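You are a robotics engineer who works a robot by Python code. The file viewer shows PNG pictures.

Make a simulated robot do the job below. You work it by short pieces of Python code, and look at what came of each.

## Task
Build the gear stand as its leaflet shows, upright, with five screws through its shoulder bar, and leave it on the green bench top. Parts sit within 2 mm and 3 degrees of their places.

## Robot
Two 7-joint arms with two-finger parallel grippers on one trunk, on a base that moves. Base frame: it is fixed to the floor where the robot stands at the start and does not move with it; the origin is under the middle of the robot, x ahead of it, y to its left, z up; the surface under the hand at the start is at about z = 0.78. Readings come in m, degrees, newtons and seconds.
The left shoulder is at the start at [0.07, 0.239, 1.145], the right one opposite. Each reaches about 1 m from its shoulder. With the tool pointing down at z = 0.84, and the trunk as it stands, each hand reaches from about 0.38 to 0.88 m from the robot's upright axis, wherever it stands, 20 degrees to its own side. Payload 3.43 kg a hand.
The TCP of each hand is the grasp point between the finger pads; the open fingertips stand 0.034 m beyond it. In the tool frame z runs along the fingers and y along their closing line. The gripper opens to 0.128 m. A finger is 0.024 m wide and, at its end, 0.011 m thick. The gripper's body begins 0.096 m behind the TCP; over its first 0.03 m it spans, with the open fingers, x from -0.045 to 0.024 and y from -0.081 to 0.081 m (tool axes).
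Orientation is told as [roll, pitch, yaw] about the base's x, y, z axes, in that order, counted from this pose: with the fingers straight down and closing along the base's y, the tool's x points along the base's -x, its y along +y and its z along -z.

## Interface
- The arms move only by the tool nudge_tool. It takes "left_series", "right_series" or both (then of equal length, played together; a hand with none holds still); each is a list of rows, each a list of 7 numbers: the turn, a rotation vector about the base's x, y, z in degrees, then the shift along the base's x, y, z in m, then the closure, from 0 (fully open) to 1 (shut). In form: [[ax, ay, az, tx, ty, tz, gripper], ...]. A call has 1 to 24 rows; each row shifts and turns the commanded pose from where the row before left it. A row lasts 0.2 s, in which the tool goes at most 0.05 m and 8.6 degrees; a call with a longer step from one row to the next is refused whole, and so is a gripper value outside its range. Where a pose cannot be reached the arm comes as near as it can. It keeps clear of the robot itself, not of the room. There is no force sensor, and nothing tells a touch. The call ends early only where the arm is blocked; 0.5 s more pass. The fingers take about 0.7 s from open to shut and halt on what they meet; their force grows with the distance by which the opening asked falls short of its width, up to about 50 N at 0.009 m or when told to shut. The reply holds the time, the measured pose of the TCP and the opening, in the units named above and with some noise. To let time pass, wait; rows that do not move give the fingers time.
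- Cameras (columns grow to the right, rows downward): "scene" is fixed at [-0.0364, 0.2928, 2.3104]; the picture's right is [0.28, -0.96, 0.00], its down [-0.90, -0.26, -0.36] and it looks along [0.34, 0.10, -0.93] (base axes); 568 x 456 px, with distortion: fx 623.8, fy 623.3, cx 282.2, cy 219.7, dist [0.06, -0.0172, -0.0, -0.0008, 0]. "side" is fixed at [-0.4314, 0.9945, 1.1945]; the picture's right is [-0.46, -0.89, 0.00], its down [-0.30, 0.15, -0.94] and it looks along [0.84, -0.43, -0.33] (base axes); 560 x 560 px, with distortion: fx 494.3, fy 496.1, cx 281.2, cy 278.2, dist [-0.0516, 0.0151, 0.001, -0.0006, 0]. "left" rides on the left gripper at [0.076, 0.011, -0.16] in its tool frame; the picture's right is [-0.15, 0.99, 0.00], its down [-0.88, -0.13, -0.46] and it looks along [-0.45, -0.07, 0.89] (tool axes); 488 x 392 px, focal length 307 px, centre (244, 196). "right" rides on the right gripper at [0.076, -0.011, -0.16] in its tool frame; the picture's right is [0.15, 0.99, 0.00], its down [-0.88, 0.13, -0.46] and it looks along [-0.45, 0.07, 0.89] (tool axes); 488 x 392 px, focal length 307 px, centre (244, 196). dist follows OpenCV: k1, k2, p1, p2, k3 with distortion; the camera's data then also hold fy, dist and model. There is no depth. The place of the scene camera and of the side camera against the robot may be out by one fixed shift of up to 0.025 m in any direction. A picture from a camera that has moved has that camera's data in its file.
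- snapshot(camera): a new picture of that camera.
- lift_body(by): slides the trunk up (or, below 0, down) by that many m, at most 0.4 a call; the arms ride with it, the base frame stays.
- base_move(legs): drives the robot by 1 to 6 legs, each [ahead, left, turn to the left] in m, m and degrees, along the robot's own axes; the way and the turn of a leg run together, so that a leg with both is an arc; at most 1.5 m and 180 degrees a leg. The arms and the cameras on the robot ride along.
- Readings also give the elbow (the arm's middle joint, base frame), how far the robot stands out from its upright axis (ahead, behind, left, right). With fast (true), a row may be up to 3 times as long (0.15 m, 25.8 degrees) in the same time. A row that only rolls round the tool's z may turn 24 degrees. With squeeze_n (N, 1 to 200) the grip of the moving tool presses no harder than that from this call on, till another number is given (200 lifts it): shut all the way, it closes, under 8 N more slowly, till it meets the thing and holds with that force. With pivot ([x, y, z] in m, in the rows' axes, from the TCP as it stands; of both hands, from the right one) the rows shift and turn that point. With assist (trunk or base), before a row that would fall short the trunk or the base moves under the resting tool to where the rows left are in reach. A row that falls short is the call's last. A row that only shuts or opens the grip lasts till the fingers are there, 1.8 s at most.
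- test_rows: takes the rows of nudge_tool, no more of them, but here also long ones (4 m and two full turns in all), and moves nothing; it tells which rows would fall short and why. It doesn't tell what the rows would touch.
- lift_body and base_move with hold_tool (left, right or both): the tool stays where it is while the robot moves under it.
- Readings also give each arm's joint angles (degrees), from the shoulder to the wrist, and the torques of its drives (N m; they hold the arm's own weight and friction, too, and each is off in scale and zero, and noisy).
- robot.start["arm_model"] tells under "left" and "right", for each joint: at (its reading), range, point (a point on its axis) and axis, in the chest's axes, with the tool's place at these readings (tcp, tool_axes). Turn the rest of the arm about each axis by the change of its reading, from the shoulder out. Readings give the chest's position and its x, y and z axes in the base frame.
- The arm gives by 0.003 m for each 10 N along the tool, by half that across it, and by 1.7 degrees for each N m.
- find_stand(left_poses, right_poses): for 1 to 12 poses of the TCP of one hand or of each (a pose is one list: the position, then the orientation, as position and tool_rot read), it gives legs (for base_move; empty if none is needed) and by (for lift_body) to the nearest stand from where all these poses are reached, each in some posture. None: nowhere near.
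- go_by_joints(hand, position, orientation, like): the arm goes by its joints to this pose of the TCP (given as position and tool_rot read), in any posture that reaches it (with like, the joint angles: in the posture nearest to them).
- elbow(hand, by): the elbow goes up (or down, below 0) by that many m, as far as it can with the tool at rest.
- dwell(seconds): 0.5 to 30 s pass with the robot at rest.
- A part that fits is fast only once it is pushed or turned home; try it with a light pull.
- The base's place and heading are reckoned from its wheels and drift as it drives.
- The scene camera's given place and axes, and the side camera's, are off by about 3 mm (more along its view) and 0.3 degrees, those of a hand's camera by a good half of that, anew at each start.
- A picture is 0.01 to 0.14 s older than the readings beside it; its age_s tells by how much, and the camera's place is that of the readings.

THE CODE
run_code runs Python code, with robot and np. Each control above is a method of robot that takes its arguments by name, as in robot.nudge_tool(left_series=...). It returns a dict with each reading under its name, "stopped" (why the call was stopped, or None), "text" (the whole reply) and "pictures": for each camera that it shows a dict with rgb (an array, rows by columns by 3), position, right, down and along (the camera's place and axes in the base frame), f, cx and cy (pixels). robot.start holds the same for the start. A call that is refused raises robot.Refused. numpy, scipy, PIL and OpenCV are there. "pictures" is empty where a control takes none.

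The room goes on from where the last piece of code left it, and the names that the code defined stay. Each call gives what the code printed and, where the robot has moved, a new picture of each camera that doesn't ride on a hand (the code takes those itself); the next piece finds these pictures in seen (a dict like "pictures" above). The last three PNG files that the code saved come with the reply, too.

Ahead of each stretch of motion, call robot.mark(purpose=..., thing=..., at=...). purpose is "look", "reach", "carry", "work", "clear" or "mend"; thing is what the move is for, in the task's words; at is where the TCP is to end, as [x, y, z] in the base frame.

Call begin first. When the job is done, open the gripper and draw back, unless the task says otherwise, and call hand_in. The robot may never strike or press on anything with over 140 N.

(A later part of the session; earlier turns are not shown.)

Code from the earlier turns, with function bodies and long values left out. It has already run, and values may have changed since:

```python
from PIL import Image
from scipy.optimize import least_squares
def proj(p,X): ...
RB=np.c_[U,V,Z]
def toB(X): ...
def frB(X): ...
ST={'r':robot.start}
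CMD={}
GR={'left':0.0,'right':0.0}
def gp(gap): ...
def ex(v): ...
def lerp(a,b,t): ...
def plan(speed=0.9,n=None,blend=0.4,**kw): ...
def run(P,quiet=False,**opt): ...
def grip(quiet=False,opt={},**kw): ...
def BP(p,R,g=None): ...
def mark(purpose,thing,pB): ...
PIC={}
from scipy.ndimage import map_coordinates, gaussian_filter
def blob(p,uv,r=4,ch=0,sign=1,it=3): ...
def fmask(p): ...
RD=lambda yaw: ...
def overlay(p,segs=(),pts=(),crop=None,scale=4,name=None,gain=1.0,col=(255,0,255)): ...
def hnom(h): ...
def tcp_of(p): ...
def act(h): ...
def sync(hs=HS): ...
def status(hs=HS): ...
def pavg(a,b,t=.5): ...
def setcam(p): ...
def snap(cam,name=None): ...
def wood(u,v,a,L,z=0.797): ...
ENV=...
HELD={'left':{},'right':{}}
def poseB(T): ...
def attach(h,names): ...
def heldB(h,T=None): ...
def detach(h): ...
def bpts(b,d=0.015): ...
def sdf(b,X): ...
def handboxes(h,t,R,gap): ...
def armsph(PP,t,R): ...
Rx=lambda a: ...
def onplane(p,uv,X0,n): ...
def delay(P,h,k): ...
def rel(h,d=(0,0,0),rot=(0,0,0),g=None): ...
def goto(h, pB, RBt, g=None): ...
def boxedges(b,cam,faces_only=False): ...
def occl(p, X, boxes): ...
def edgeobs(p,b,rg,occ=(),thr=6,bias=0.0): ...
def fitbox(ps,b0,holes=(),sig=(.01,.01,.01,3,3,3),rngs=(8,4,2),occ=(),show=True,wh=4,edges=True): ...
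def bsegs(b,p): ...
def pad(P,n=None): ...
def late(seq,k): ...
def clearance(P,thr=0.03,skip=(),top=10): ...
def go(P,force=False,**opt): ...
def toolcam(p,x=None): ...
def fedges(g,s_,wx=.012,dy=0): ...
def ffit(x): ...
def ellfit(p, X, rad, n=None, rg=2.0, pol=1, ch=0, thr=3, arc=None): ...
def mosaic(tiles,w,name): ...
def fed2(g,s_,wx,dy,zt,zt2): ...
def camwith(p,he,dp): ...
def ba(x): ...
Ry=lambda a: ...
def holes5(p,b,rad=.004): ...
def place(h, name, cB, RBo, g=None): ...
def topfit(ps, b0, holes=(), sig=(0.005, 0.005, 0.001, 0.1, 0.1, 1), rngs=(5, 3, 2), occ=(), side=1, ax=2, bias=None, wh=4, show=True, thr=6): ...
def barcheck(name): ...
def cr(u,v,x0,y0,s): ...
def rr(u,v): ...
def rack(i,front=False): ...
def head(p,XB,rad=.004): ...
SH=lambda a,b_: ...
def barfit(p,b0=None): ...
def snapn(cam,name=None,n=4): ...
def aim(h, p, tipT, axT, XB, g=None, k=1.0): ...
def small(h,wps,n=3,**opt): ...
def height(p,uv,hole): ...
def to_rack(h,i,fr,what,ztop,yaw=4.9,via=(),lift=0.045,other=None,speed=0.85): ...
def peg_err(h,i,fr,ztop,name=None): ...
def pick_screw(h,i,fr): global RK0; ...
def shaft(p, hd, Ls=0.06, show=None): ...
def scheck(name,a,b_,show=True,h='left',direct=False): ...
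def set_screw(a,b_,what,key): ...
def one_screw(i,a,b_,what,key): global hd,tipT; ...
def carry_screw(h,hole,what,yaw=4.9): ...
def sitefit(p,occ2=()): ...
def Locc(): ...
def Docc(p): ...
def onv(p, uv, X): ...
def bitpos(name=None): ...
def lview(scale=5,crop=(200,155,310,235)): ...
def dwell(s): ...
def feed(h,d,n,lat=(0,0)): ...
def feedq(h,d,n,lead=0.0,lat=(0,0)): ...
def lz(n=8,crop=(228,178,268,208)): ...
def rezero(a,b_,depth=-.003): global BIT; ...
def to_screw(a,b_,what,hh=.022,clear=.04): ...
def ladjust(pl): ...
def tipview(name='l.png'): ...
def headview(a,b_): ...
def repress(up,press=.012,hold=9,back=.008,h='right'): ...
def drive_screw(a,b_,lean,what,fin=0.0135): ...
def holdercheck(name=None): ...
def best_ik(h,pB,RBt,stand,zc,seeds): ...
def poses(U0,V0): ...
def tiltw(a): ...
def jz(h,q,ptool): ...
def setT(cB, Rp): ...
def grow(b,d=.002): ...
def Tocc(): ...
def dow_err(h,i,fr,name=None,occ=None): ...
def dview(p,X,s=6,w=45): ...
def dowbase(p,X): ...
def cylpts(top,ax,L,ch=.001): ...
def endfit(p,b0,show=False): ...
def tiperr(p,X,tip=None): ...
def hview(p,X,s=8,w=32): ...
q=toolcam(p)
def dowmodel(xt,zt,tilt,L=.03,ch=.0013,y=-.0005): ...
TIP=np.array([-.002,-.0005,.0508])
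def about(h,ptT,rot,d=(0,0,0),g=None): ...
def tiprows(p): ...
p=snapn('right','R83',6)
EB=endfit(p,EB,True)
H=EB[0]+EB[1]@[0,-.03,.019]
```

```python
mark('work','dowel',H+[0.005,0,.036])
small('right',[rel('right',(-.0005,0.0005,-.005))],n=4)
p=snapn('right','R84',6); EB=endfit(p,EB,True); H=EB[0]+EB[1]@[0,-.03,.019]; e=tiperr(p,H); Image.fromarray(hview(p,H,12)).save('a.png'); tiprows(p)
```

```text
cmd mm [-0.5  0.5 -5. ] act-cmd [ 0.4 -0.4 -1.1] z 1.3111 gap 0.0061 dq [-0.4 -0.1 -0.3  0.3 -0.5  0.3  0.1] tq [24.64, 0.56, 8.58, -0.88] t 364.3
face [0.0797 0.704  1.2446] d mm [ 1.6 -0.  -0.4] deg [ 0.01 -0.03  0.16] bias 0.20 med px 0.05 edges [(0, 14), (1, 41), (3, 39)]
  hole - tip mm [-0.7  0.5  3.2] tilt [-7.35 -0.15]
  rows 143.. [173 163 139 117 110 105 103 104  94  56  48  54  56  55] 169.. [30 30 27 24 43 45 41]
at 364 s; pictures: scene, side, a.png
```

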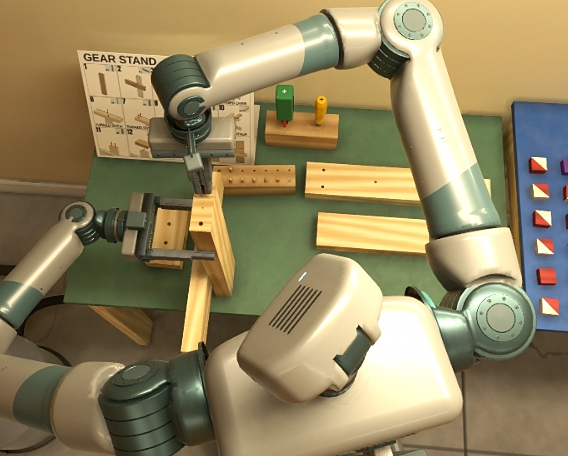

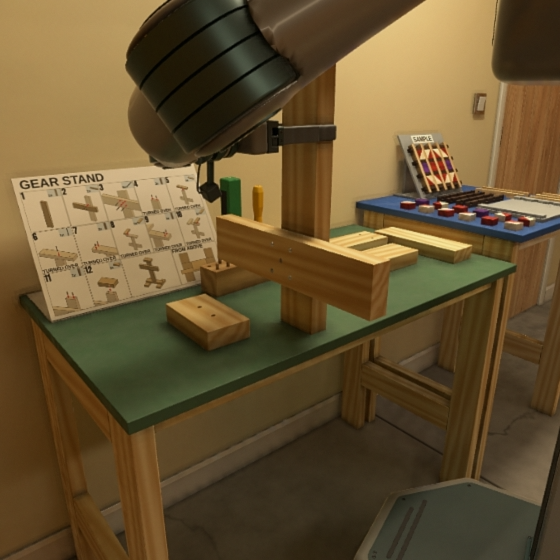

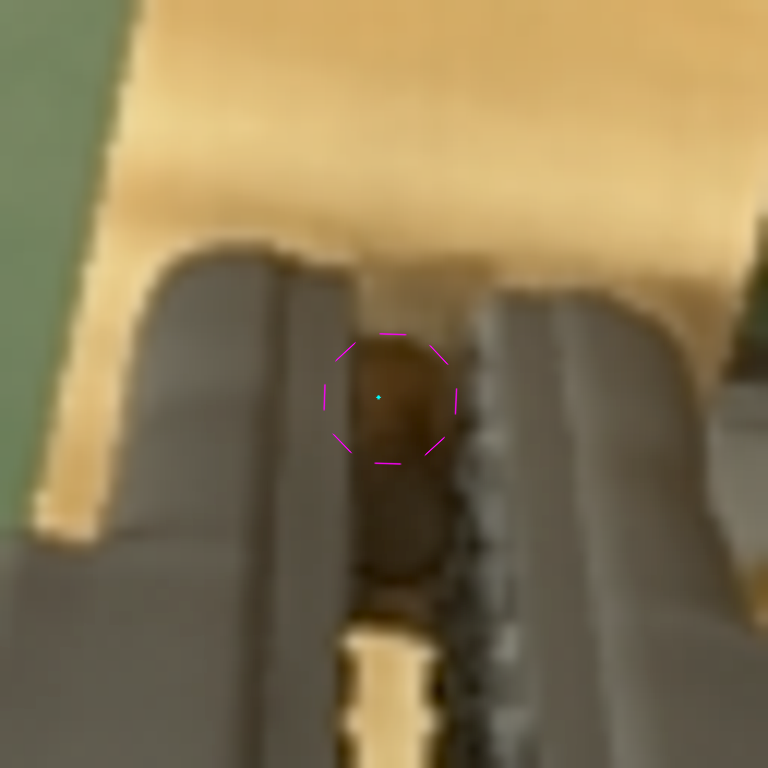

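```python
small('right',[rel('right',(0,0,-.009))],n=6)
p=snapn('right','R85',6); EB=endfit(p,EB,True); H=EB[0]+EB[1]@[0,-.03,.019]; e=tiperr(p,H); Image.fromarray(hview(p,H,12)).save('a.png'); tiprows(p)
```

```text
cmd mm [ 0.  0. -9.] act-cmd [-0.3 -0.4  4.8] z 1.3080 gap 0.0061 dq [-0.3 -0.1 -0.3  0.  -0.4  0.2  0. ] tq [21.06, -0.64, 6.14, -0.93] t 365.7
face [0.0794 0.7039 1.245 ] d mm [-0.3 -0.1  0.4] deg [ 0.   -0.01 -0.02] bias 0.24 med px 0.04 edges [(0, 15), (1, 42), (3, 39)]
  hole - tip mm [-0.3  0.4  6.7] tilt [-7.37 -0.2 ]
  rows 143.. [183 171 139  90  76  74  73  73  72  70  57  43  46  48] 169.. [31 30 24 28 38 40 39]
at 366 s; pictures: scene, side, a.png
```

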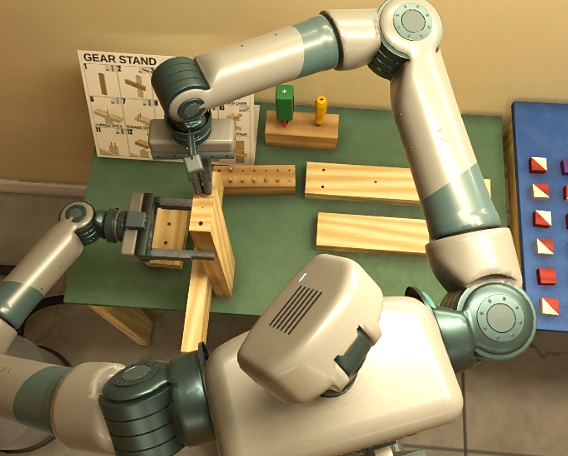

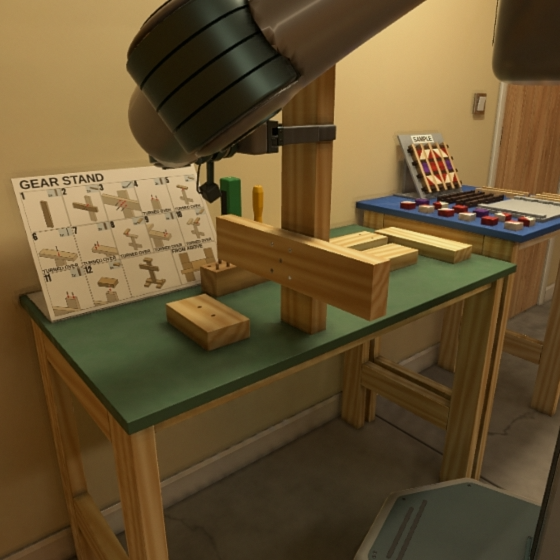

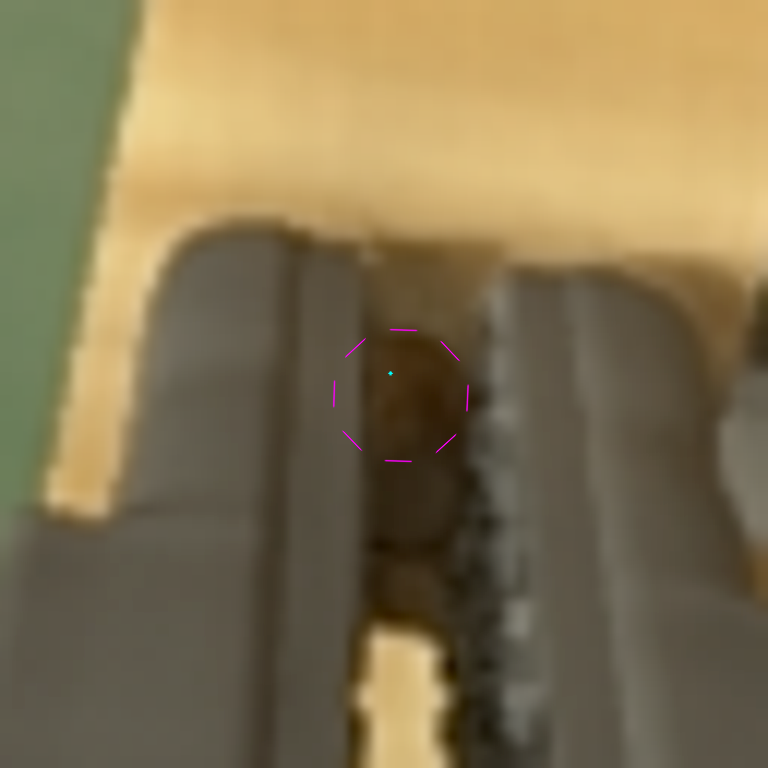

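```python
for k in range(2):
    small('right',[rel('right',(0,0,-.0035))],n=4)
p=snapn('right','R86',6); EB=endfit(p,EB,True); H=EB[0]+EB[1]@[0,-.03,.019]; e=tiperr(p,H); Image.fromarray(hview(p,H,12)).save('a.png'); tiprows(p); status(['left'])
```

```text
cmd mm [ 0.   0.  -3.5] act-cmd [-1.  -0.5  6.3] z 1.3059 gap 0.0061 dq [-0.2  0.1  0.   0.1 -0.2  0.2  0. ] tq [19.71, -0.07, 4.31, -0.99] t 366.6
  cmd mm [ 0.   0.  -3.5] act-cmd [-0.8  0.2  8.1] z 1.3042 gap 0.0061 dq [-0.1 -0.1 -0.1  0.  -0.2  0.   0.1] tq [17.6, -2.18, 3.39, 0.12] t 367.6
face [0.0791 0.7046 1.2447] d mm [-0.4  0.7 -0.3] deg [ 0.   -0.02  0.07] bias 0.24 med px 0.04 edges [(0, 17), (1, 42), (3, 40)]
  hole - tip mm [-0.1  0.4 10.1] tilt [-7.41 -0.05]
  rows 143.. [187 175 124  79  67  62  61  58  55  55  51  48  42  44] 169.. [31 33 36 36 36 39 41]
left B [0.0778 0.724  1.1397] rpyB [174.4 -89.2  96.1] gap 0.0889 | act-cmd mm [-1.2  3.4  1.8] deg [-0.59 -0.2   0.31] rd-act [ 0.1 -0.7 -0.3]
   q [34.7, 54.6, -59.9, 105.8, 152.0, -63.9, -100.4] tq [13.4, 14.32, 9.04, 3.02, 0.35, -0.73, -0.09] elb [-0.23  1.08  1.21]
at 368 s; pictures: scene, side, a.png
```

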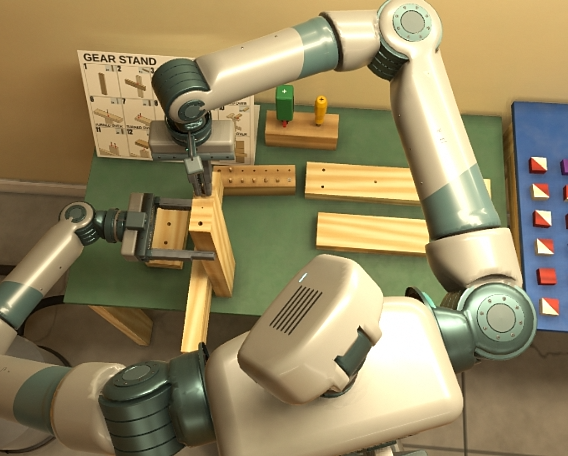

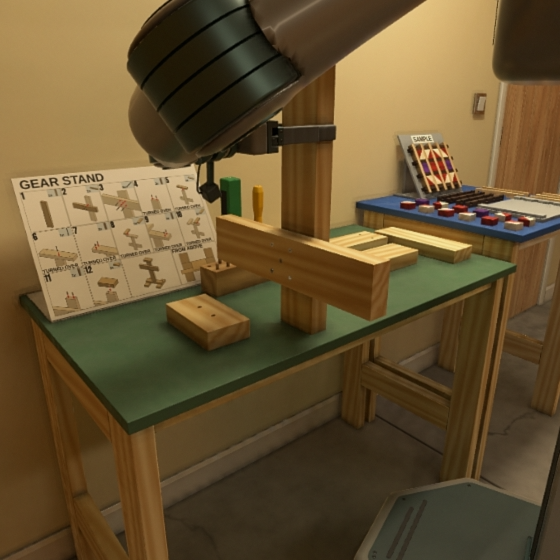

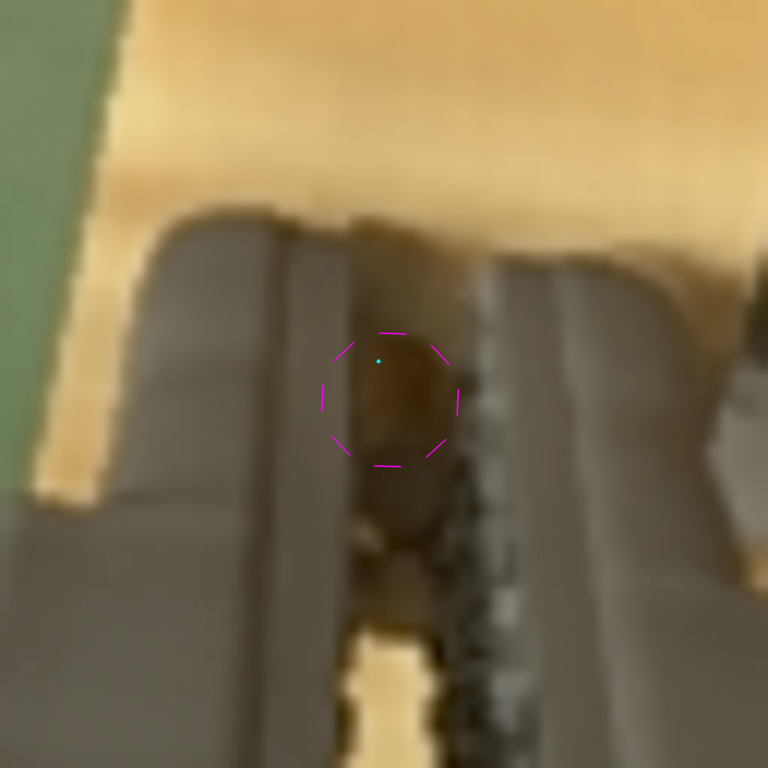

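```python
for k in range(2):
    small('right',[rel('right',(0,0,-.0035))],n=4)
p=snapn('right','R87',6); EB=endfit(p,EB,True); H=EB[0]+EB[1]@[0,-.03,.019]; e=tiperr(p,H); Image.fromarray(hview(p,H,12)).save('a.png'); tiprows(p); status(['left'])
```

```text
cmd mm [ 0.   0.  -3.5] act-cmd [0.7 0.1 8.7] z 1.3014 gap 0.0061 dq [-0.3  0.1 -0.2  0.2 -0.4  0.2  0. ] tq [16.47, -1.44, 1.92, 1.14] t 368.6
  cmd mm [ 0.   0.  -3.5] act-cmd [-0.3  0.  10.1] z 1.2993 gap 0.0061 dq [-0.3  0.1 -0.1 -0.1 -0.1  0.1 -0.2] tq [14.76, -2.38, 0.43, 1.8] t 369.8
face [0.0776 0.7043 1.2454] d mm [-1.5 -0.4  0.7] deg [ 0.02 -0.01 -0.11] bias 0.22 med px 0.04 edges [(0, 18), (1, 45), (3, 42)]
  hole - tip mm [-2.   0.1 15.8] tilt [-7.5  -0.05]
  rows 143.. [175 164 156 136  85  66  64  63  63  60  51  37  38  42] 169.. [37 47 29 23 26 27 26]
left B [0.0776 0.7244 1.1398] rpyB [169.2 -89.3 101.2] gap 0.0889 | act-cmd mm [-1.4  3.8  1.9] deg [-0.54 -0.26  0.21] rd-act [0.4 0.5 0.2]
   q [34.7, 54.6, -59.9, 105.8, 152.0, -64.0, -100.4] tq [14.39, 14.07, 9.23, 2.57, 0.3, -0.48, 0.01] elb [-0.23  1.08  1.21]
at 370 s; pictures: scene, side, a.png
```

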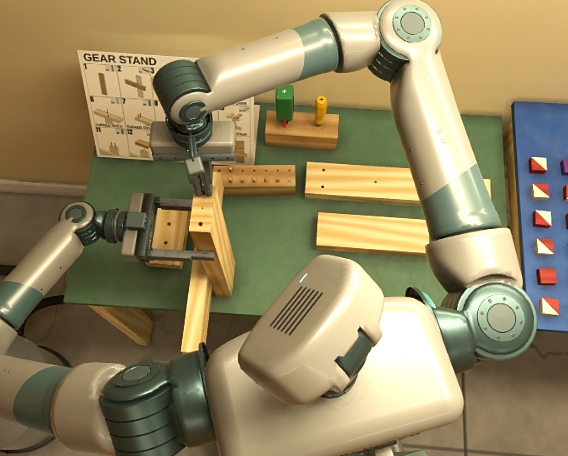

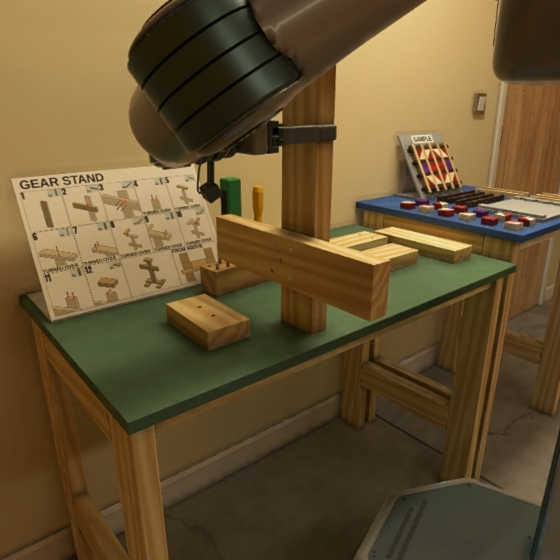

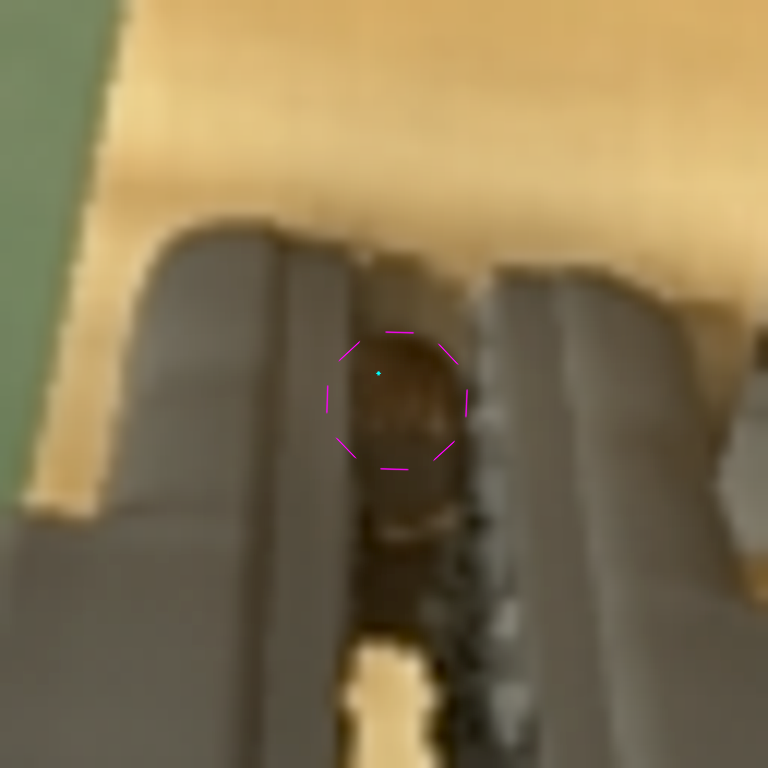

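```python
h='right'; a=(CMD[h][0],CMD[h][1],1.0); w1=rel(h,(0,0,.0105),g=1.0); w2=(w1[0],w1[1],gp(.017))
t,R=poseB(act(h)); H=EB[0]+EB[1]@[0,-.03,.019]
w3=BP(H+[0,0.0005,.034+.0065],RD(5),gp(.017))
S=[a,lerp(a,w1,.5),w1,w2]+[lerp(w2,w3,f_) for f_ in (.3,.7,1)]
run({h:S}); HELD[h]={}
p=snapn('right','R88',6); EB=endfit(p,EB,True); H=EB[0]+EB[1]@[0,-.03,.019]; t,R=poseB(p['tcp']); print('hole in tool',((H-t)@R*1000).round(1))
def dowover(p,H,pr,s=12,w=26,gain=1.6):
    th=np.linspace(0,2*np.pi,25); sg=[]
    for z,r_ in ((0,.004),(pr,.0027)):
        C=[frB(H+[r_*np.cos(a),r_*np.sin(a),z]) for a in th]; sg+=[(C[i],C[i+1]) for i in range(0,24,2)]
    u0=proj(p,frB(H+[0,0,pr/2]))[0]
    return overlay(p,segs=sg,crop=(int(u0[0])-w,int(u0[1])-w,int(u0[0])+w,int(u0[1])+w),scale=s,gain=gain)
Image.fromarray(dowover(p,H,.015)).save('a.png')
```

```text
t 371.5 rows 6
right B [0.1071 0.7051 1.3047] rpyB [-0.3  0.   5. ] gap 0.0171 | act-cmd mm [-0.4  0.3 -0.3] deg [-0.32  0.   -0.02] rd-act [-0.6 -1.1  1. ]
   q [103.8, 2.9, -85.0, 106.7, 104.9, -91.6, 118.9] tq [24.43, 0.86, 9.88, -0.59, -0.09, -0.08, -0.13] elb [0.26 0.4  1.53]
face [0.0779 0.7034 1.2448] d mm [ 0.3 -0.9 -0.6] deg [ 0.04 -0.01 -0.12] bias 0.19 med px 0.06 edges [(0, 29), (1, 42), (3, 39)]
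hole in tool [-0.6 -1.6 40.8]
at 372 s; pictures: scene, side, a.png
```

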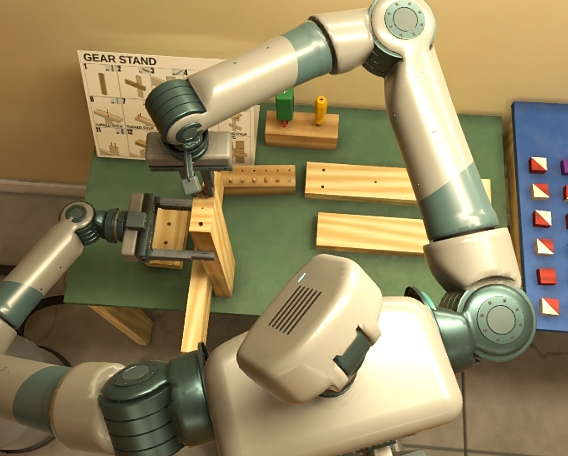

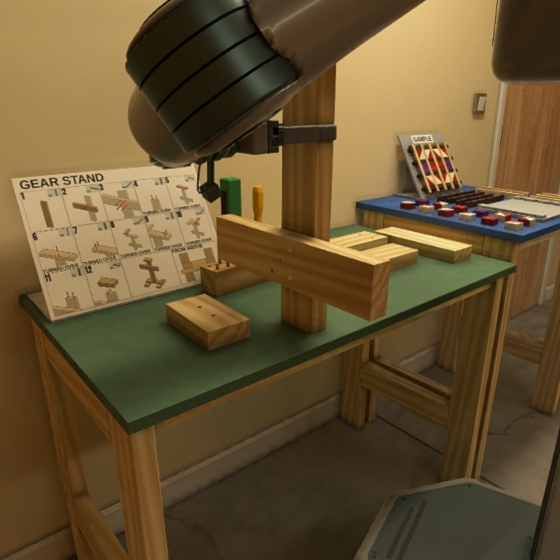

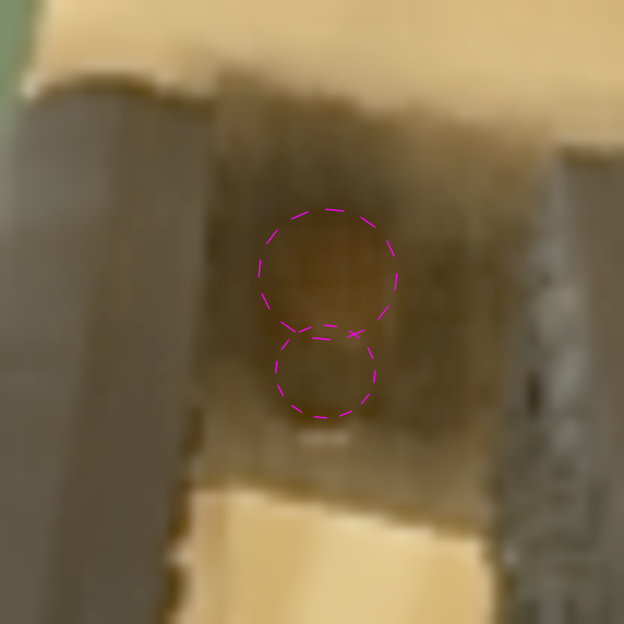

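```python
w=rel(h,(0,-.0008,0)); run({h:[(CMD[h][0],CMD[h][1],GR[h]),(w[0],w[1],GR[h]),(w[0],w[1],1.0)]})
z0=act(h)[0][2]
small(h,[rel(h,(0,0,-.009))],n=4); small(h,[rel(h,(0,0,-.003))],n=2); small(h,[rel(h,(0,0,-.003))],n=2)
p=snapn('right','R89',6); EB=endfit(p,EB,True); H=EB[0]+EB[1]@[0,-.03,.019]; t,R=poseB(p['tcp']); print('hole in tool',((H-t)@R*1000).round(1)); Image.fromarray(dowover(p,H,.015,gain=2)).save('a.png')
```

```text
t 372.2 rows 2
right B [0.1078 0.7051 1.3049] rpyB [-0.3 -0.1  5. ] gap 0.0062 | act-cmd mm [ 0.3  1.  -0. ] deg [-0.32 -0.1   0.  ] rd-act [ 0.1 -0.3 -0.3]
   q [103.9, 2.9, -85.0, 106.9, 104.8, -91.6, 119.1] tq [23.73, -0.21, 8.61, -1.87, 0.26, 0.36, -0.14] elb [0.26 0.4  1.53]
  cmd mm [ 0.  0. -9.] act-cmd [0.3 1.3 8.7] z 1.3047 gap 0.0062 dq [-0.1  0.  -0.1  0.  -0.4  0.2  0.2] tq [14.57, -2.75, 0.95, 1.25] t 373.4
  cmd mm [ 0.  0. -3.] act-cmd [-0.4 -0.1 10. ] z 1.3030 gap 0.0062 dq [-0.1  0.1 -0.1  0.3 -0.3  0.1  0.1] tq [14.22, -2.12, 1.43, 0.35] t 374.3
  cmd mm [ 0.  0. -3.] act-cmd [ 0.  -0.3 10.8] z 1.3008 gap 0.0062 dq [-0.2  0.  -0.1  0.1 -0.2  0.2  0.1] tq [13.95, -1.98, 0.85, 0.76] t 375.0
face [0.079  0.7039 1.2448] d mm [ 1.2  0.5 -0. ] deg [0.01 0.01 0.08] bias 0.23 med px 0.03 edges [(0, 29), (1, 42), (3, 40)]
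hole in tool [-1.1 -0.  37. ]
at 375 s; pictures: scene, side, a.png
```

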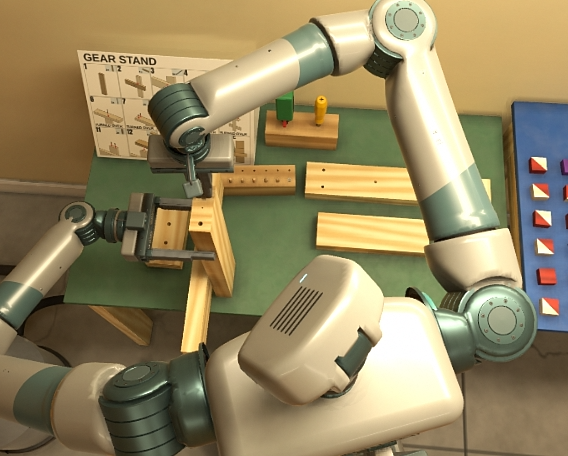

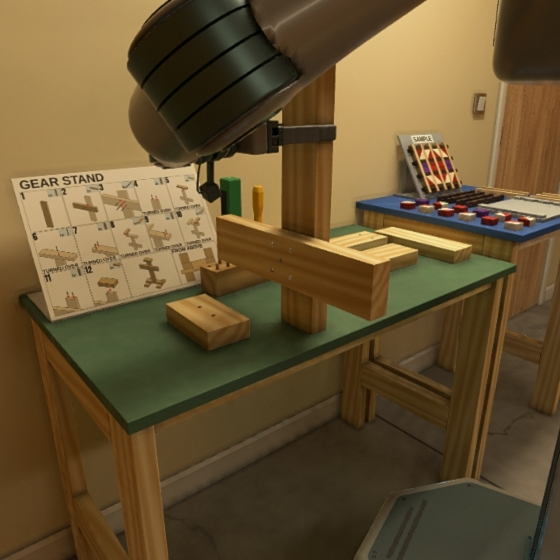

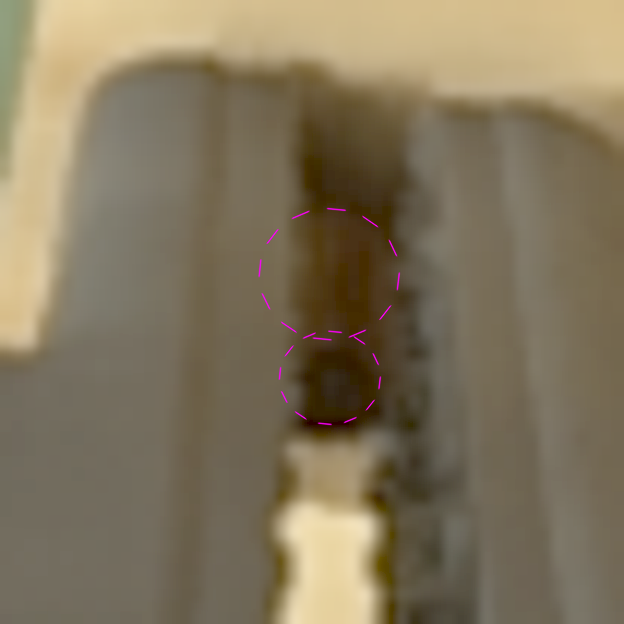

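```python
small(h,[rel(h,(0,0,.0135))],n=3)
a=(CMD[h][0],CMD[h][1],1.0); w0=(a[0],a[1],gp(.014)); w1=BP(H+[0,0.0,.034+.021],RD(5),gp(.014)); w2=(w1[0],w1[1],1.0)
run({h:[a,w0,lerp(w0,w1,.5),w1,w2]})
p=snapn('right','R90',4); EB=endfit(p,EB,True); H=EB[0]+EB[1]@[0,-.03,.019]; t,R=poseB(p['tcp']); print('hole in tool',((H-t)@R*1000).round(1))
for d_,n_ in ((.009,4),(.006,2),(.006,2),(.005,2)):
    small(h,[rel(h,(0,0,-d_))],n=n_)
    p=snapn('right',None,3); b_=endfit(p,EB); t,R=poseB(p['tcp']); print('     tips above wood mm %.1f'%((t[2]-.034-b_[0][2]-.019)*1000),'post',b_[0].round(4))
```

```text
cmd mm [ 0.   0.  13.5] act-cmd [-1.  -0.1 -3.5] z 1.3000 gap 0.0062 dq [ 0.1  0.   0.1  0.2  0.3 -0.2  0.1] tq [26.66, 1.92, 13.8, -1.66] t 375.9
t 377.7 rows 4
right B [0.1088 0.7046 1.3188] rpyB [-0.3 -0.2  4.9] gap 0.0 | act-cmd mm [-0.2  0.7 -0.1] deg [-0.27 -0.21 -0.06] rd-act [-0.5  0.1  0.8]
   q [104.9, 3.0, -83.9, 106.3, 105.9, -92.5, 118.8] tq [23.87, 1.88, 9.87, -2.1, -0.06, -0.17, -0.22] elb [0.27 0.4  1.54]
face [0.0791 0.7044 1.2448] d mm [ 0.1  0.5 -0. ] deg [ 0.02 -0.01 -0.09] bias 0.23 med px 0.04 edges [(0, 25), (1, 45), (3, 41)]
hole in tool [-0.1  0.  54.9]
  cmd mm [ 0.  0. -9.] act-cmd [-1.4  0.6  6.3] z 1.3161 gap 0.0 dq [ 0.1 -0.1 -0.8  0.2 -0.2  0.9  0.1] tq [19.14, -0.34, 5.16, -0.71] t 378.9
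     tips above wood mm 17.9 post [0.0789 0.7045 1.2453]
  cmd mm [ 0.  0. -6.] act-cmd [-1.   0.4 12.2] z 1.3160 gap 0.0 dq [ 0.   0.  -0.1  0.  -0.2  0.1 -0.1] tq [14.31, -0.47, 0.3, 0.82] t 379.5
     tips above wood mm 17.5 post [0.0793 0.7043 1.2456]
  cmd mm [ 0.  0. -6.] act-cmd [-1.7  0.9 13.3] z 1.3112 gap 0.0 dq [-0.3  0.  -0.3  0.1 -0.4  0.3  0. ] tq [10.91, -2.88, -2.31, 0.86] t 380.2
     tips above wood mm 13.8 post [0.0786 0.7048 1.2443]
  cmd mm [ 0.  0. -5.] act-cmd [-1.3  0.7 18.2] z 1.3111 gap 0.0 dq [-0.1  0.1  0.   0.2 -0.2  0.1  0.1] tq [7.44, -2.25, -5.65, 2.7] t 380.8
     tips above wood mm 13.5 post [0.079  0.7048 1.2446]
at 381 s; pictures: scene, side
```

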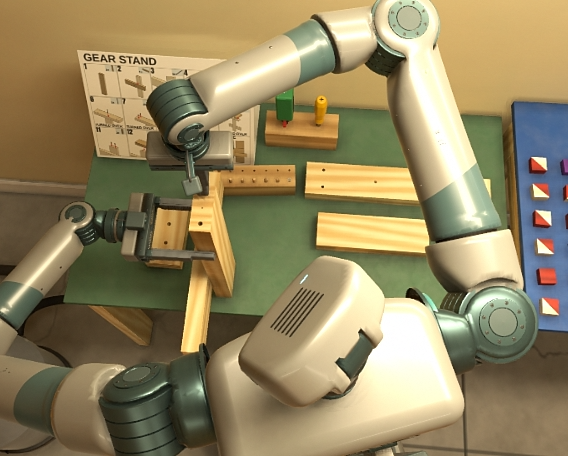

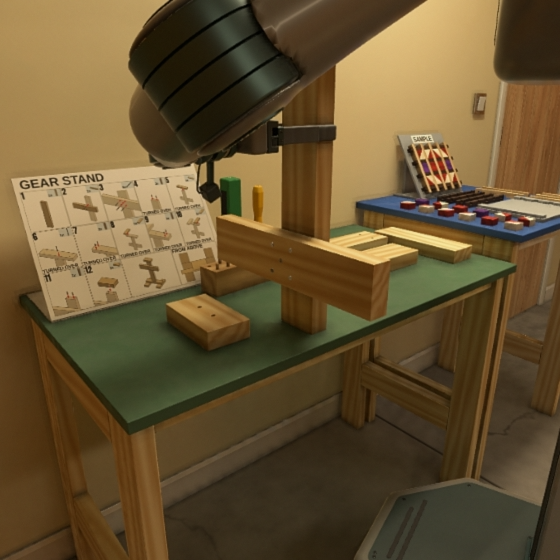

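```python
def seq(h,ws):
    # explicit rows (waypoints) from the present command
    S=[(CMD[h][0],CMD[h][1],GR[h])]
    for w in ws: S.append((w[0],w[1],S[-1][2] if len(w)<3 or w[2] is None else w[2]))
    return S
def chain(h,S,wps,**kw):
    # S (explicit rows) followed by a planned path
    c,g=CMD[h],GR[h]; CMD[h]=(S[-1][0],S[-1][1]); GR[h]=S[-1][2]
    try: P=plan(**{h:wps},**kw)
    finally: CMD[h]=c; GR[h]=g
    return {h:S+P[h][1:]}
def offs(h): return (act(h)[0]-CMD[h][0])@RB
ENV['dowA']=(H+[0,0,.0066],np.eye(3),np.array([.004,.004,.0066]))
xy=rack(5); mark('reach','dowel',(*xy,.874))
c=toB(CMD[h][0])
go(plan(right=[BP((c[0],c[1],1.345),RD(5)),BP((.25,.705,1.33),RD(5),gp(.019)),BP((.345,.715,1.08),RD(4.9)),BP((*xy,.955),RD(4.9)),BP((xy[0]+.0004,xy[1]-.0004,.893),RD(4.9))],speed=0.85))
def pick_dowel(h,i,fr,oss=(-.0004,.0006,0),occ=None):
    p,X,d,rb=dow_err(h,i,fr,occ=occ); Y=dowbase(p,X); im=[dview(p,Y)]; t,R=poseB(p['tcp']); d=(X+Y)/2-t+R@[0,.0004,0]
    d=d+.8*(offs(h)-np.array(oss))*[1,1,0]
    small(h,[rel(h,(d[0],d[1],-.008)),rel(h,(d[0],d[1],d[2]+.0228))],n=4)
    p,X,d,rb=dow_err(h,i,fr,occ=occ); Y=dowbase(p,X); t,R=poseB(p['tcp']); d=(X+Y)/2-t; dt=d@R; im.append(dview(p,Y))
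    if abs(dt[1])>.0011 or abs(dt[0])>.003:
        small(h,[rel(h,(d[0]*.5,d[1]*.7,0))],n=2); p,X,d,rb=dow_err(h,i,fr,occ=occ); Y=dowbase(p,X); t,R=poseB(p['tcp']); dt=((X+Y)/2-t)@R; im.append(dview(p,Y))
    assert abs(dt[1])<.002
    grip(quiet=True,**{h:1.0}); print('gap',ST['r'][h+'_finger_gap']); ENV.pop('peg%s%d_'%('BF'[fr],i),None); ENV['rack']=rb
    assert .005<ST['r'][h+'_finger_gap']<.009
    HELD[h]={'dowel':(np.array([0,0,.036]),np.eye(3),np.array([.004,.004,.015]))}; mosaic(im,3,'a.png'); return dt
DT=pick_dowel('right',5,False)
```

```text
right q min [  69.   -2. -102.   48.   81.  -95.   68.] max [106.   8. -84. 106. 107. -68. 118.] end [  69.   -2. -102.   48.   81.  -68.   68.] err 0.0000 elbow end [0.23 0.43 1.26]
near (of 17): r.tip~dowA 0.008@1; r.tip~pegB5_ 0.010@17; r.tip~pegF5_ 0.018@17; r.tip~pegF6_ 0.018@17; r.tip~pegF4_ 0.019@17; r.tip~l.post 0.020@1; r.tip~rack 0.020@17
test: 17 rows: every row is in reach
t 384.7 rows 17
right B [0.3532 0.7188 0.892 ] rpyB [-0.2  0.   5.1] gap 0.0191 | act-cmd mm [-0.5  0.6 -1. ] deg [-0.18 -0.02  0.2 ] rd-act [-0.8 -0.3  0.2]
   q [68.8, -0.9, -101.6, 50.5, 79.7, -68.2, 69.9] tq [28.78, -2.74, 6.39, 0.78, -0.02, 0.0, -0.05] elb [0.24 0.42 1.26]
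rack moved [-0.7  0.3 -0.1] dowel top in tool mm [ 0.7  0.4 40.2]
  rim: shift [-0.1 -0.1  0. ] score 0.197 top in tool [ 0.8  0.3 40.2]
  cmd mm [ -0.8   0.6 -17.4] act-cmd [-0.2  2.2 -1. ] z 0.8746 gap 0.0191 dq [-1.7 -1.3  0.1 -3.5 -0.5  1.1 -1.8] tq [28.77, -3.75, 7.11, 1.15] t 386.4
rack moved [-0.8  1.  -0.2] dowel top in tool mm [ 0.3 -1.1 22.8]
  rim: shift [0.  0.4 0. ] score 0.066 top in tool [ 0.3 -0.7 22.8]
gap 0.0061
at 387 s; pictures: scene, side, a.png
```

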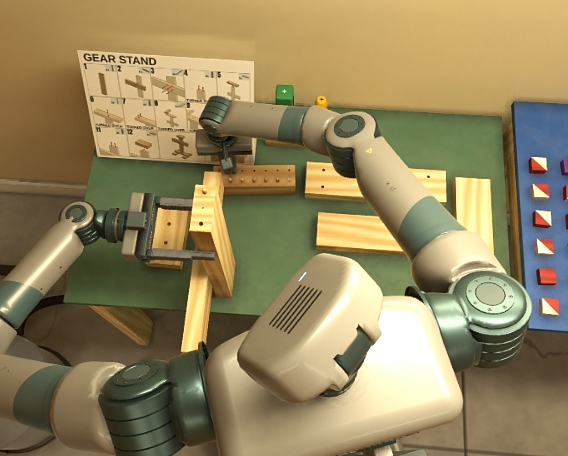

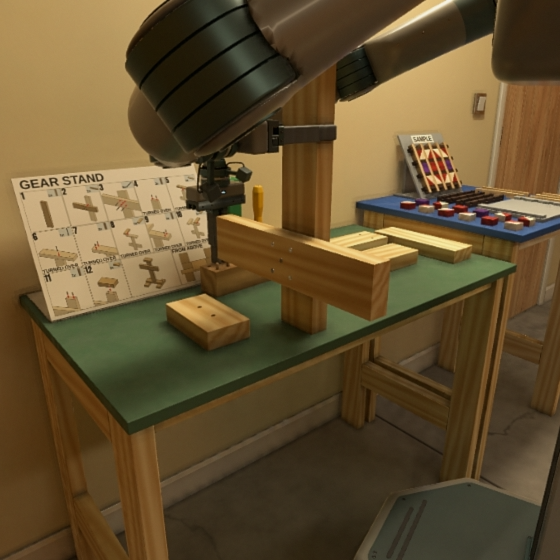

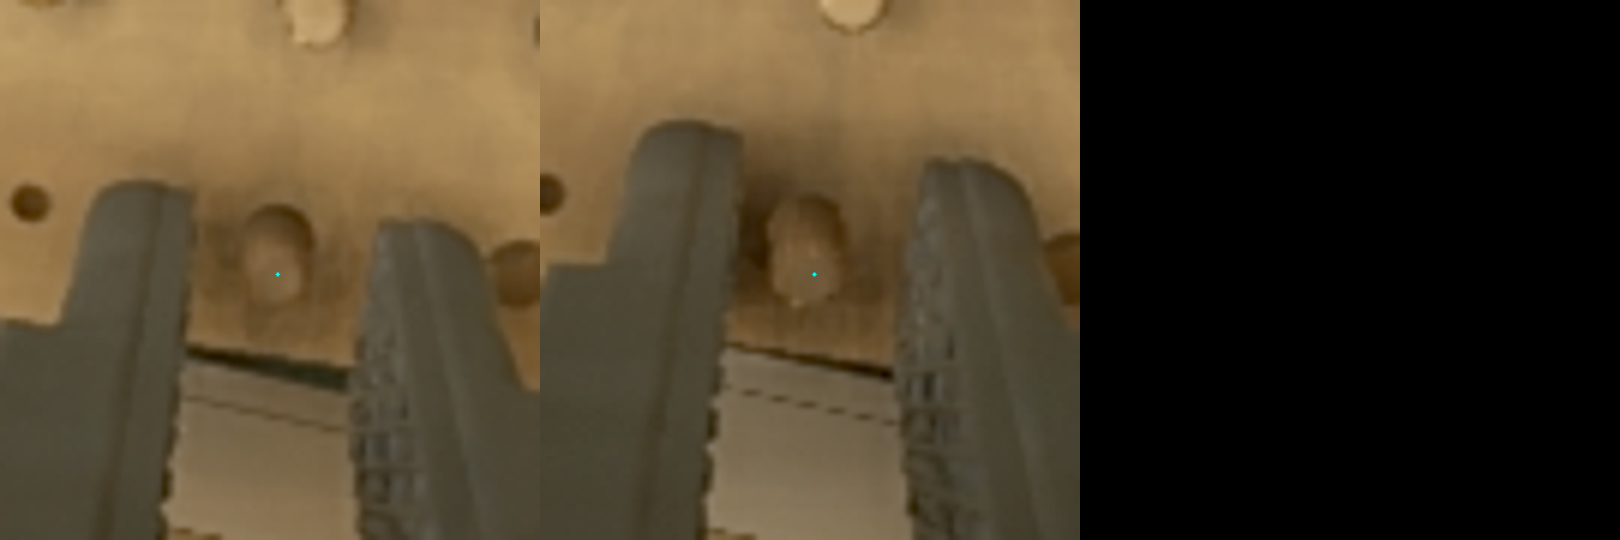

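```python
def extract(h): return seq(h,[rel(h,(0,0,z)) for z in (.003,.008,.015,.025)])
def endfit(p,b0,show=False,hl=((.03,4),(0,2)),occ=()):
    hs=[]
    for s,r_ in hl:
        X=frB(b0[0]+b0[1]@[0,s,.019]); uv=proj(p,X)[0]
        if 8<uv[1] and not fmask(p)[int(uv[1]),int(uv[0])]:
            g=gaussian_filter(p['rgb'][...,0].astype(float),1.5); x0,y0=int(uv[0]),int(uv[1]); w=g[y0-7:y0+8,x0-7:x0+8]; k=np.unravel_index(w.argmin(),w.shape); u1=(x0-7+k[1],y0-7+k[0])
            hs.append((p,(0,s,.019),blob(p,u1,r=r_+3 if r_>3 else 2)))
    return topfit([p],b0,holes=hs,sig=(.005,.005,.0005,.2,.2,1),rngs=(6,3,2),show=show,occ=occ)
H=EB[0]+EB[1]@[0,.03,.019]; mark('carry','dowel',H+[0,0,.05])
S=extract(h); c=toB(S[-1][0])
go(chain(h,S,[BP(c+[0,0,.06],RD(4.9)),BP((.33,.71,1.12),RD(5)),BP((.22,.705,1.38),RD(5)),BP(H+[0,0,.125],RD(5)),BP(H+[0,0,.087],RD(5))],speed=.85))
p=snapn('right','R91',6); EB=endfit(p,EB,True,hl=()); H=EB[0]+EB[1]@[0,.03,.019]
TIP=np.array([0,-.0005,.051]); e=tiperr(p,H); tiprows(p); Image.fromarray(hview(p,H,10,40)).save('a.png')
```

```text
right q min [  67.   -3. -101.   46.   79.  -99.   68.] max [110.   8. -78. 108. 113. -67. 126.] end [108.  -1. -80. 108. 110. -93. 126.] err 0.0001 elbow end [0.25 0.43 1.56]
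near (of 22): r.dowel~rack -0.012@1; r.tip~rack 0.005@1; r.tip~pegF5_ 0.015@2; r.tip~pegF6_ 0.018@1; r.tip~pegF4_ 0.021@2; r.dowel~pegF5_ 0.023@4
test: 22 rows: every row is in reach
t 392.5 rows 22
right B [0.0481 0.704  1.3516] rpyB [-0.3 -0.   5.1] gap 0.0061 | act-cmd mm [-1.  -0.1  0.9] deg [-0.32 -0.06  0.13] rd-act [-1.2 -0.5  0.6]
   q [109.7, -1.0, -81.2, 109.0, 111.3, -91.4, 126.0] tq [21.59, 3.58, 8.53, -2.88, -0.03, -0.16, -0.17] elb [0.24 0.43 1.57]
face [0.0797 0.7035 1.2448] d mm [ 0.6 -0.9  0.1] deg [ 0.    0.01 -0.07] bias 0.30 med px 0.03 edges [(0, 20), (1, 6), (3, 4)]
  hole - tip mm [  1.5   0.  -36.8] tilt [ 0.06 -0.32]
  rows 143.. [ 43  61 140 213 223 227 176  92  67  68  67  62  57  51] 169.. [ 12  12  10  55 145 216 217]
at 393 s; pictures: scene, side, a.png
```

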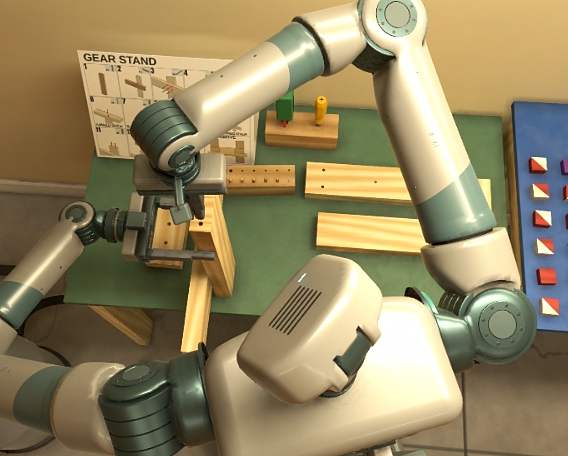

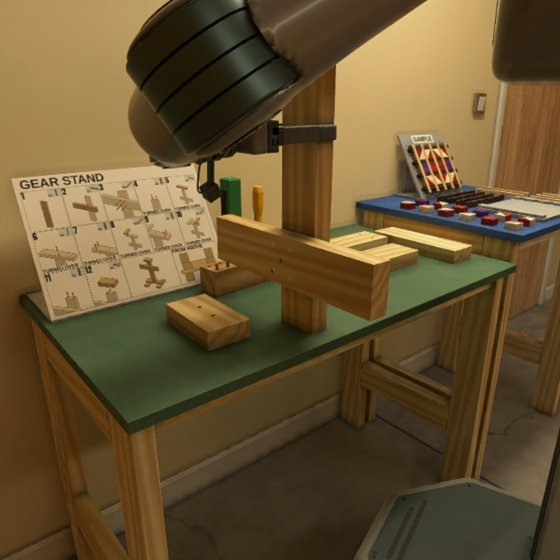

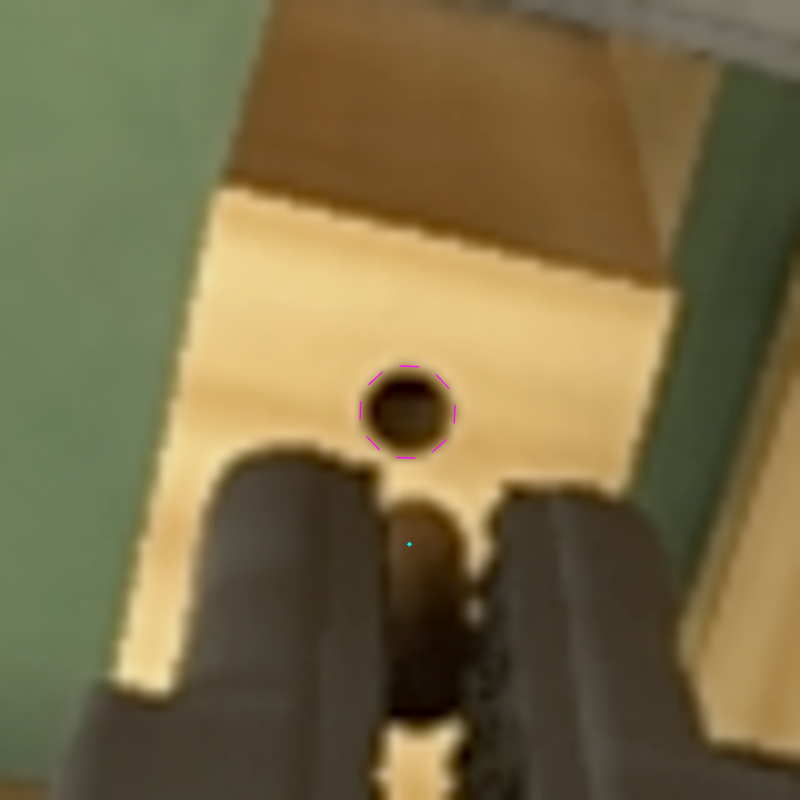

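```python
TIP=np.array([.0001,-.0002,.0528])
def down_to(h,e,hh,oss=None,k=1.0,n=4):
    d=np.array([e[0]*k,e[1]*k,e[2]+hh])
    if oss is not None: d[:2]+=.7*(offs(h)-np.array(oss))[:2]
    small(h,[rel(h,(d[0],d[1],d[2]*.55)),rel(h,d)],n=n)
e=tiperr(p,H); down_to(h,e,.005,oss=(-.0003,.0003,0))
p=snapn('right','R92',6); EB=endfit(p,EB,True,hl=()); H=EB[0]+EB[1]@[0,.03,.019]; e=tiperr(p,H); tiprows(p); Image.fromarray(hview(p,H,12)).save('a.png')
```

```text
hole - tip mm [  1.6  -0.3 -35. ] tilt [ 0.06 -0.32]
  cmd mm [  1.1  -0.5 -30. ] act-cmd [-1.1  0.1 -0.7] z 1.3200 gap 0.0061 dq [-2.4 -0.1 -2.4  1.8 -3.1  1.9  1. ] tq [21.9, 2.61, 9.6, -1.72] t 393.7
face [0.0789 0.7031 1.2448] d mm [-0.8 -0.4 -0. ] deg [ 0.   -0.   -0.02] bias 0.25 med px 0.03 edges [(0, 23), (1, 3)]
  hole - tip mm [-0.2 -0.4 -3.4] tilt [ 0.03 -0.3 ]
  rows 143.. [168 167 160 124  53  17  46  61  61  61  60  58  55  50] 169.. [ 10  10  10  42 118 184 190]
at 394 s; pictures: scene, side, a.png
```

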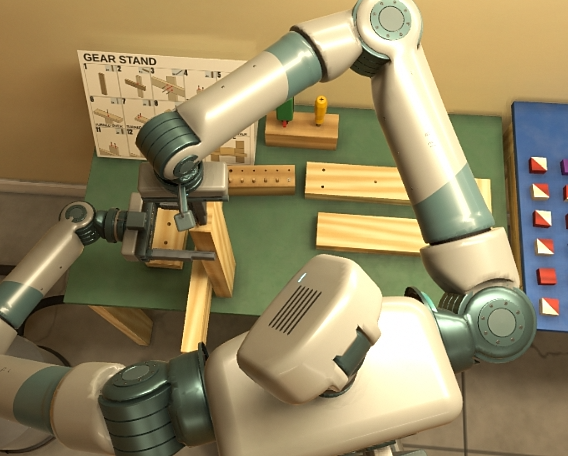

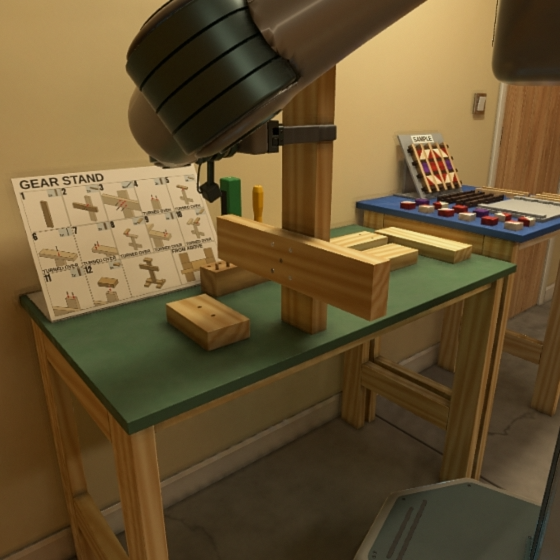

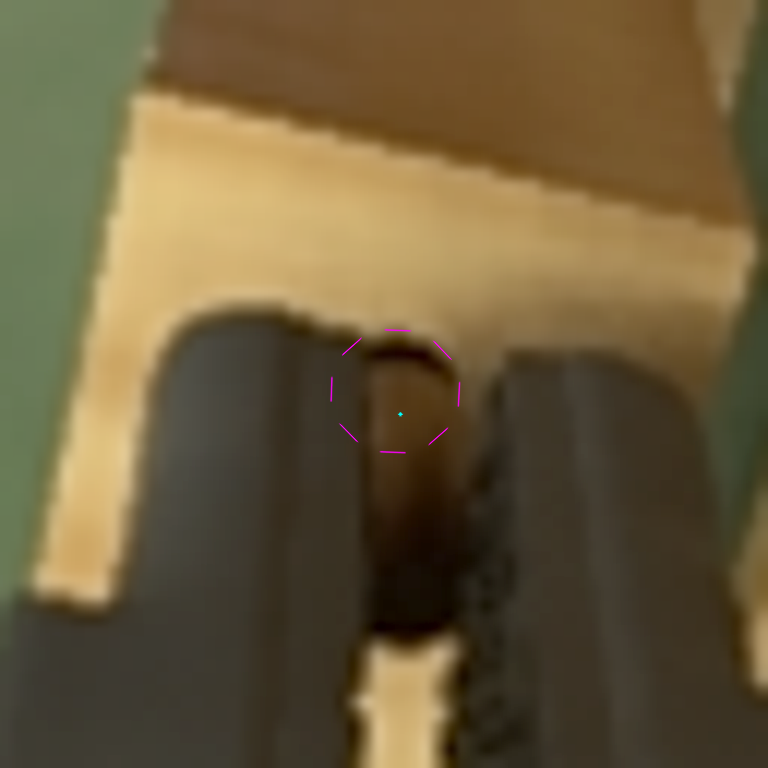

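```python
mark('work','dowel',H+[0,0,.041])
o0=offs(h)[2]
small(h,[rel(h,(-.0001,-.0004,-.007))],n=4); gv=offs(h)[2]-o0
if gv<.002:
    small(h,[rel(h,(0,0,-.011))],n=5)
p=snapn('right','R93',6); EB=endfit(p,EB,True,hl=()); H=EB[0]+EB[1]@[0,.03,.019]; e=tiperr(p,H); tiprows(p); Image.fromarray(hview(p,H,12)).save('a.png')
```

```text
cmd mm [-0.1 -0.4 -7. ] act-cmd [-0.1  0.5  0.2] z 1.3139 gap 0.0061 dq [-0.5  0.2 -0.5  0.3 -0.6  0.3  0.1] tq [21.98, 2.87, 8.42, -1.96] t 394.8
  cmd mm [  0.   0. -11.] act-cmd [ 0.4 -0.2  5.4] z 1.3081 gap 0.0061 dq [-0.6  0.  -0.5  0.5 -0.9  0.5  0.3] tq [18.52, 2.58, 4.63, -0.42] t 396.3
face [0.0797 0.7031 1.2448] d mm [0.8 0.  0. ] deg [-0.    0.    0.02] bias 0.25 med px 0.02 edges [(0, 14)]
  hole - tip mm [-0.7  0.   8.5] tilt [0.03 0.03]
  rows 143.. [102  92  82  80  74  68  61  59  42  34  37  40  40  37] 169.. [ 10  10  21  70 117 116 113]
at 396 s; pictures: scene, side, a.png
```

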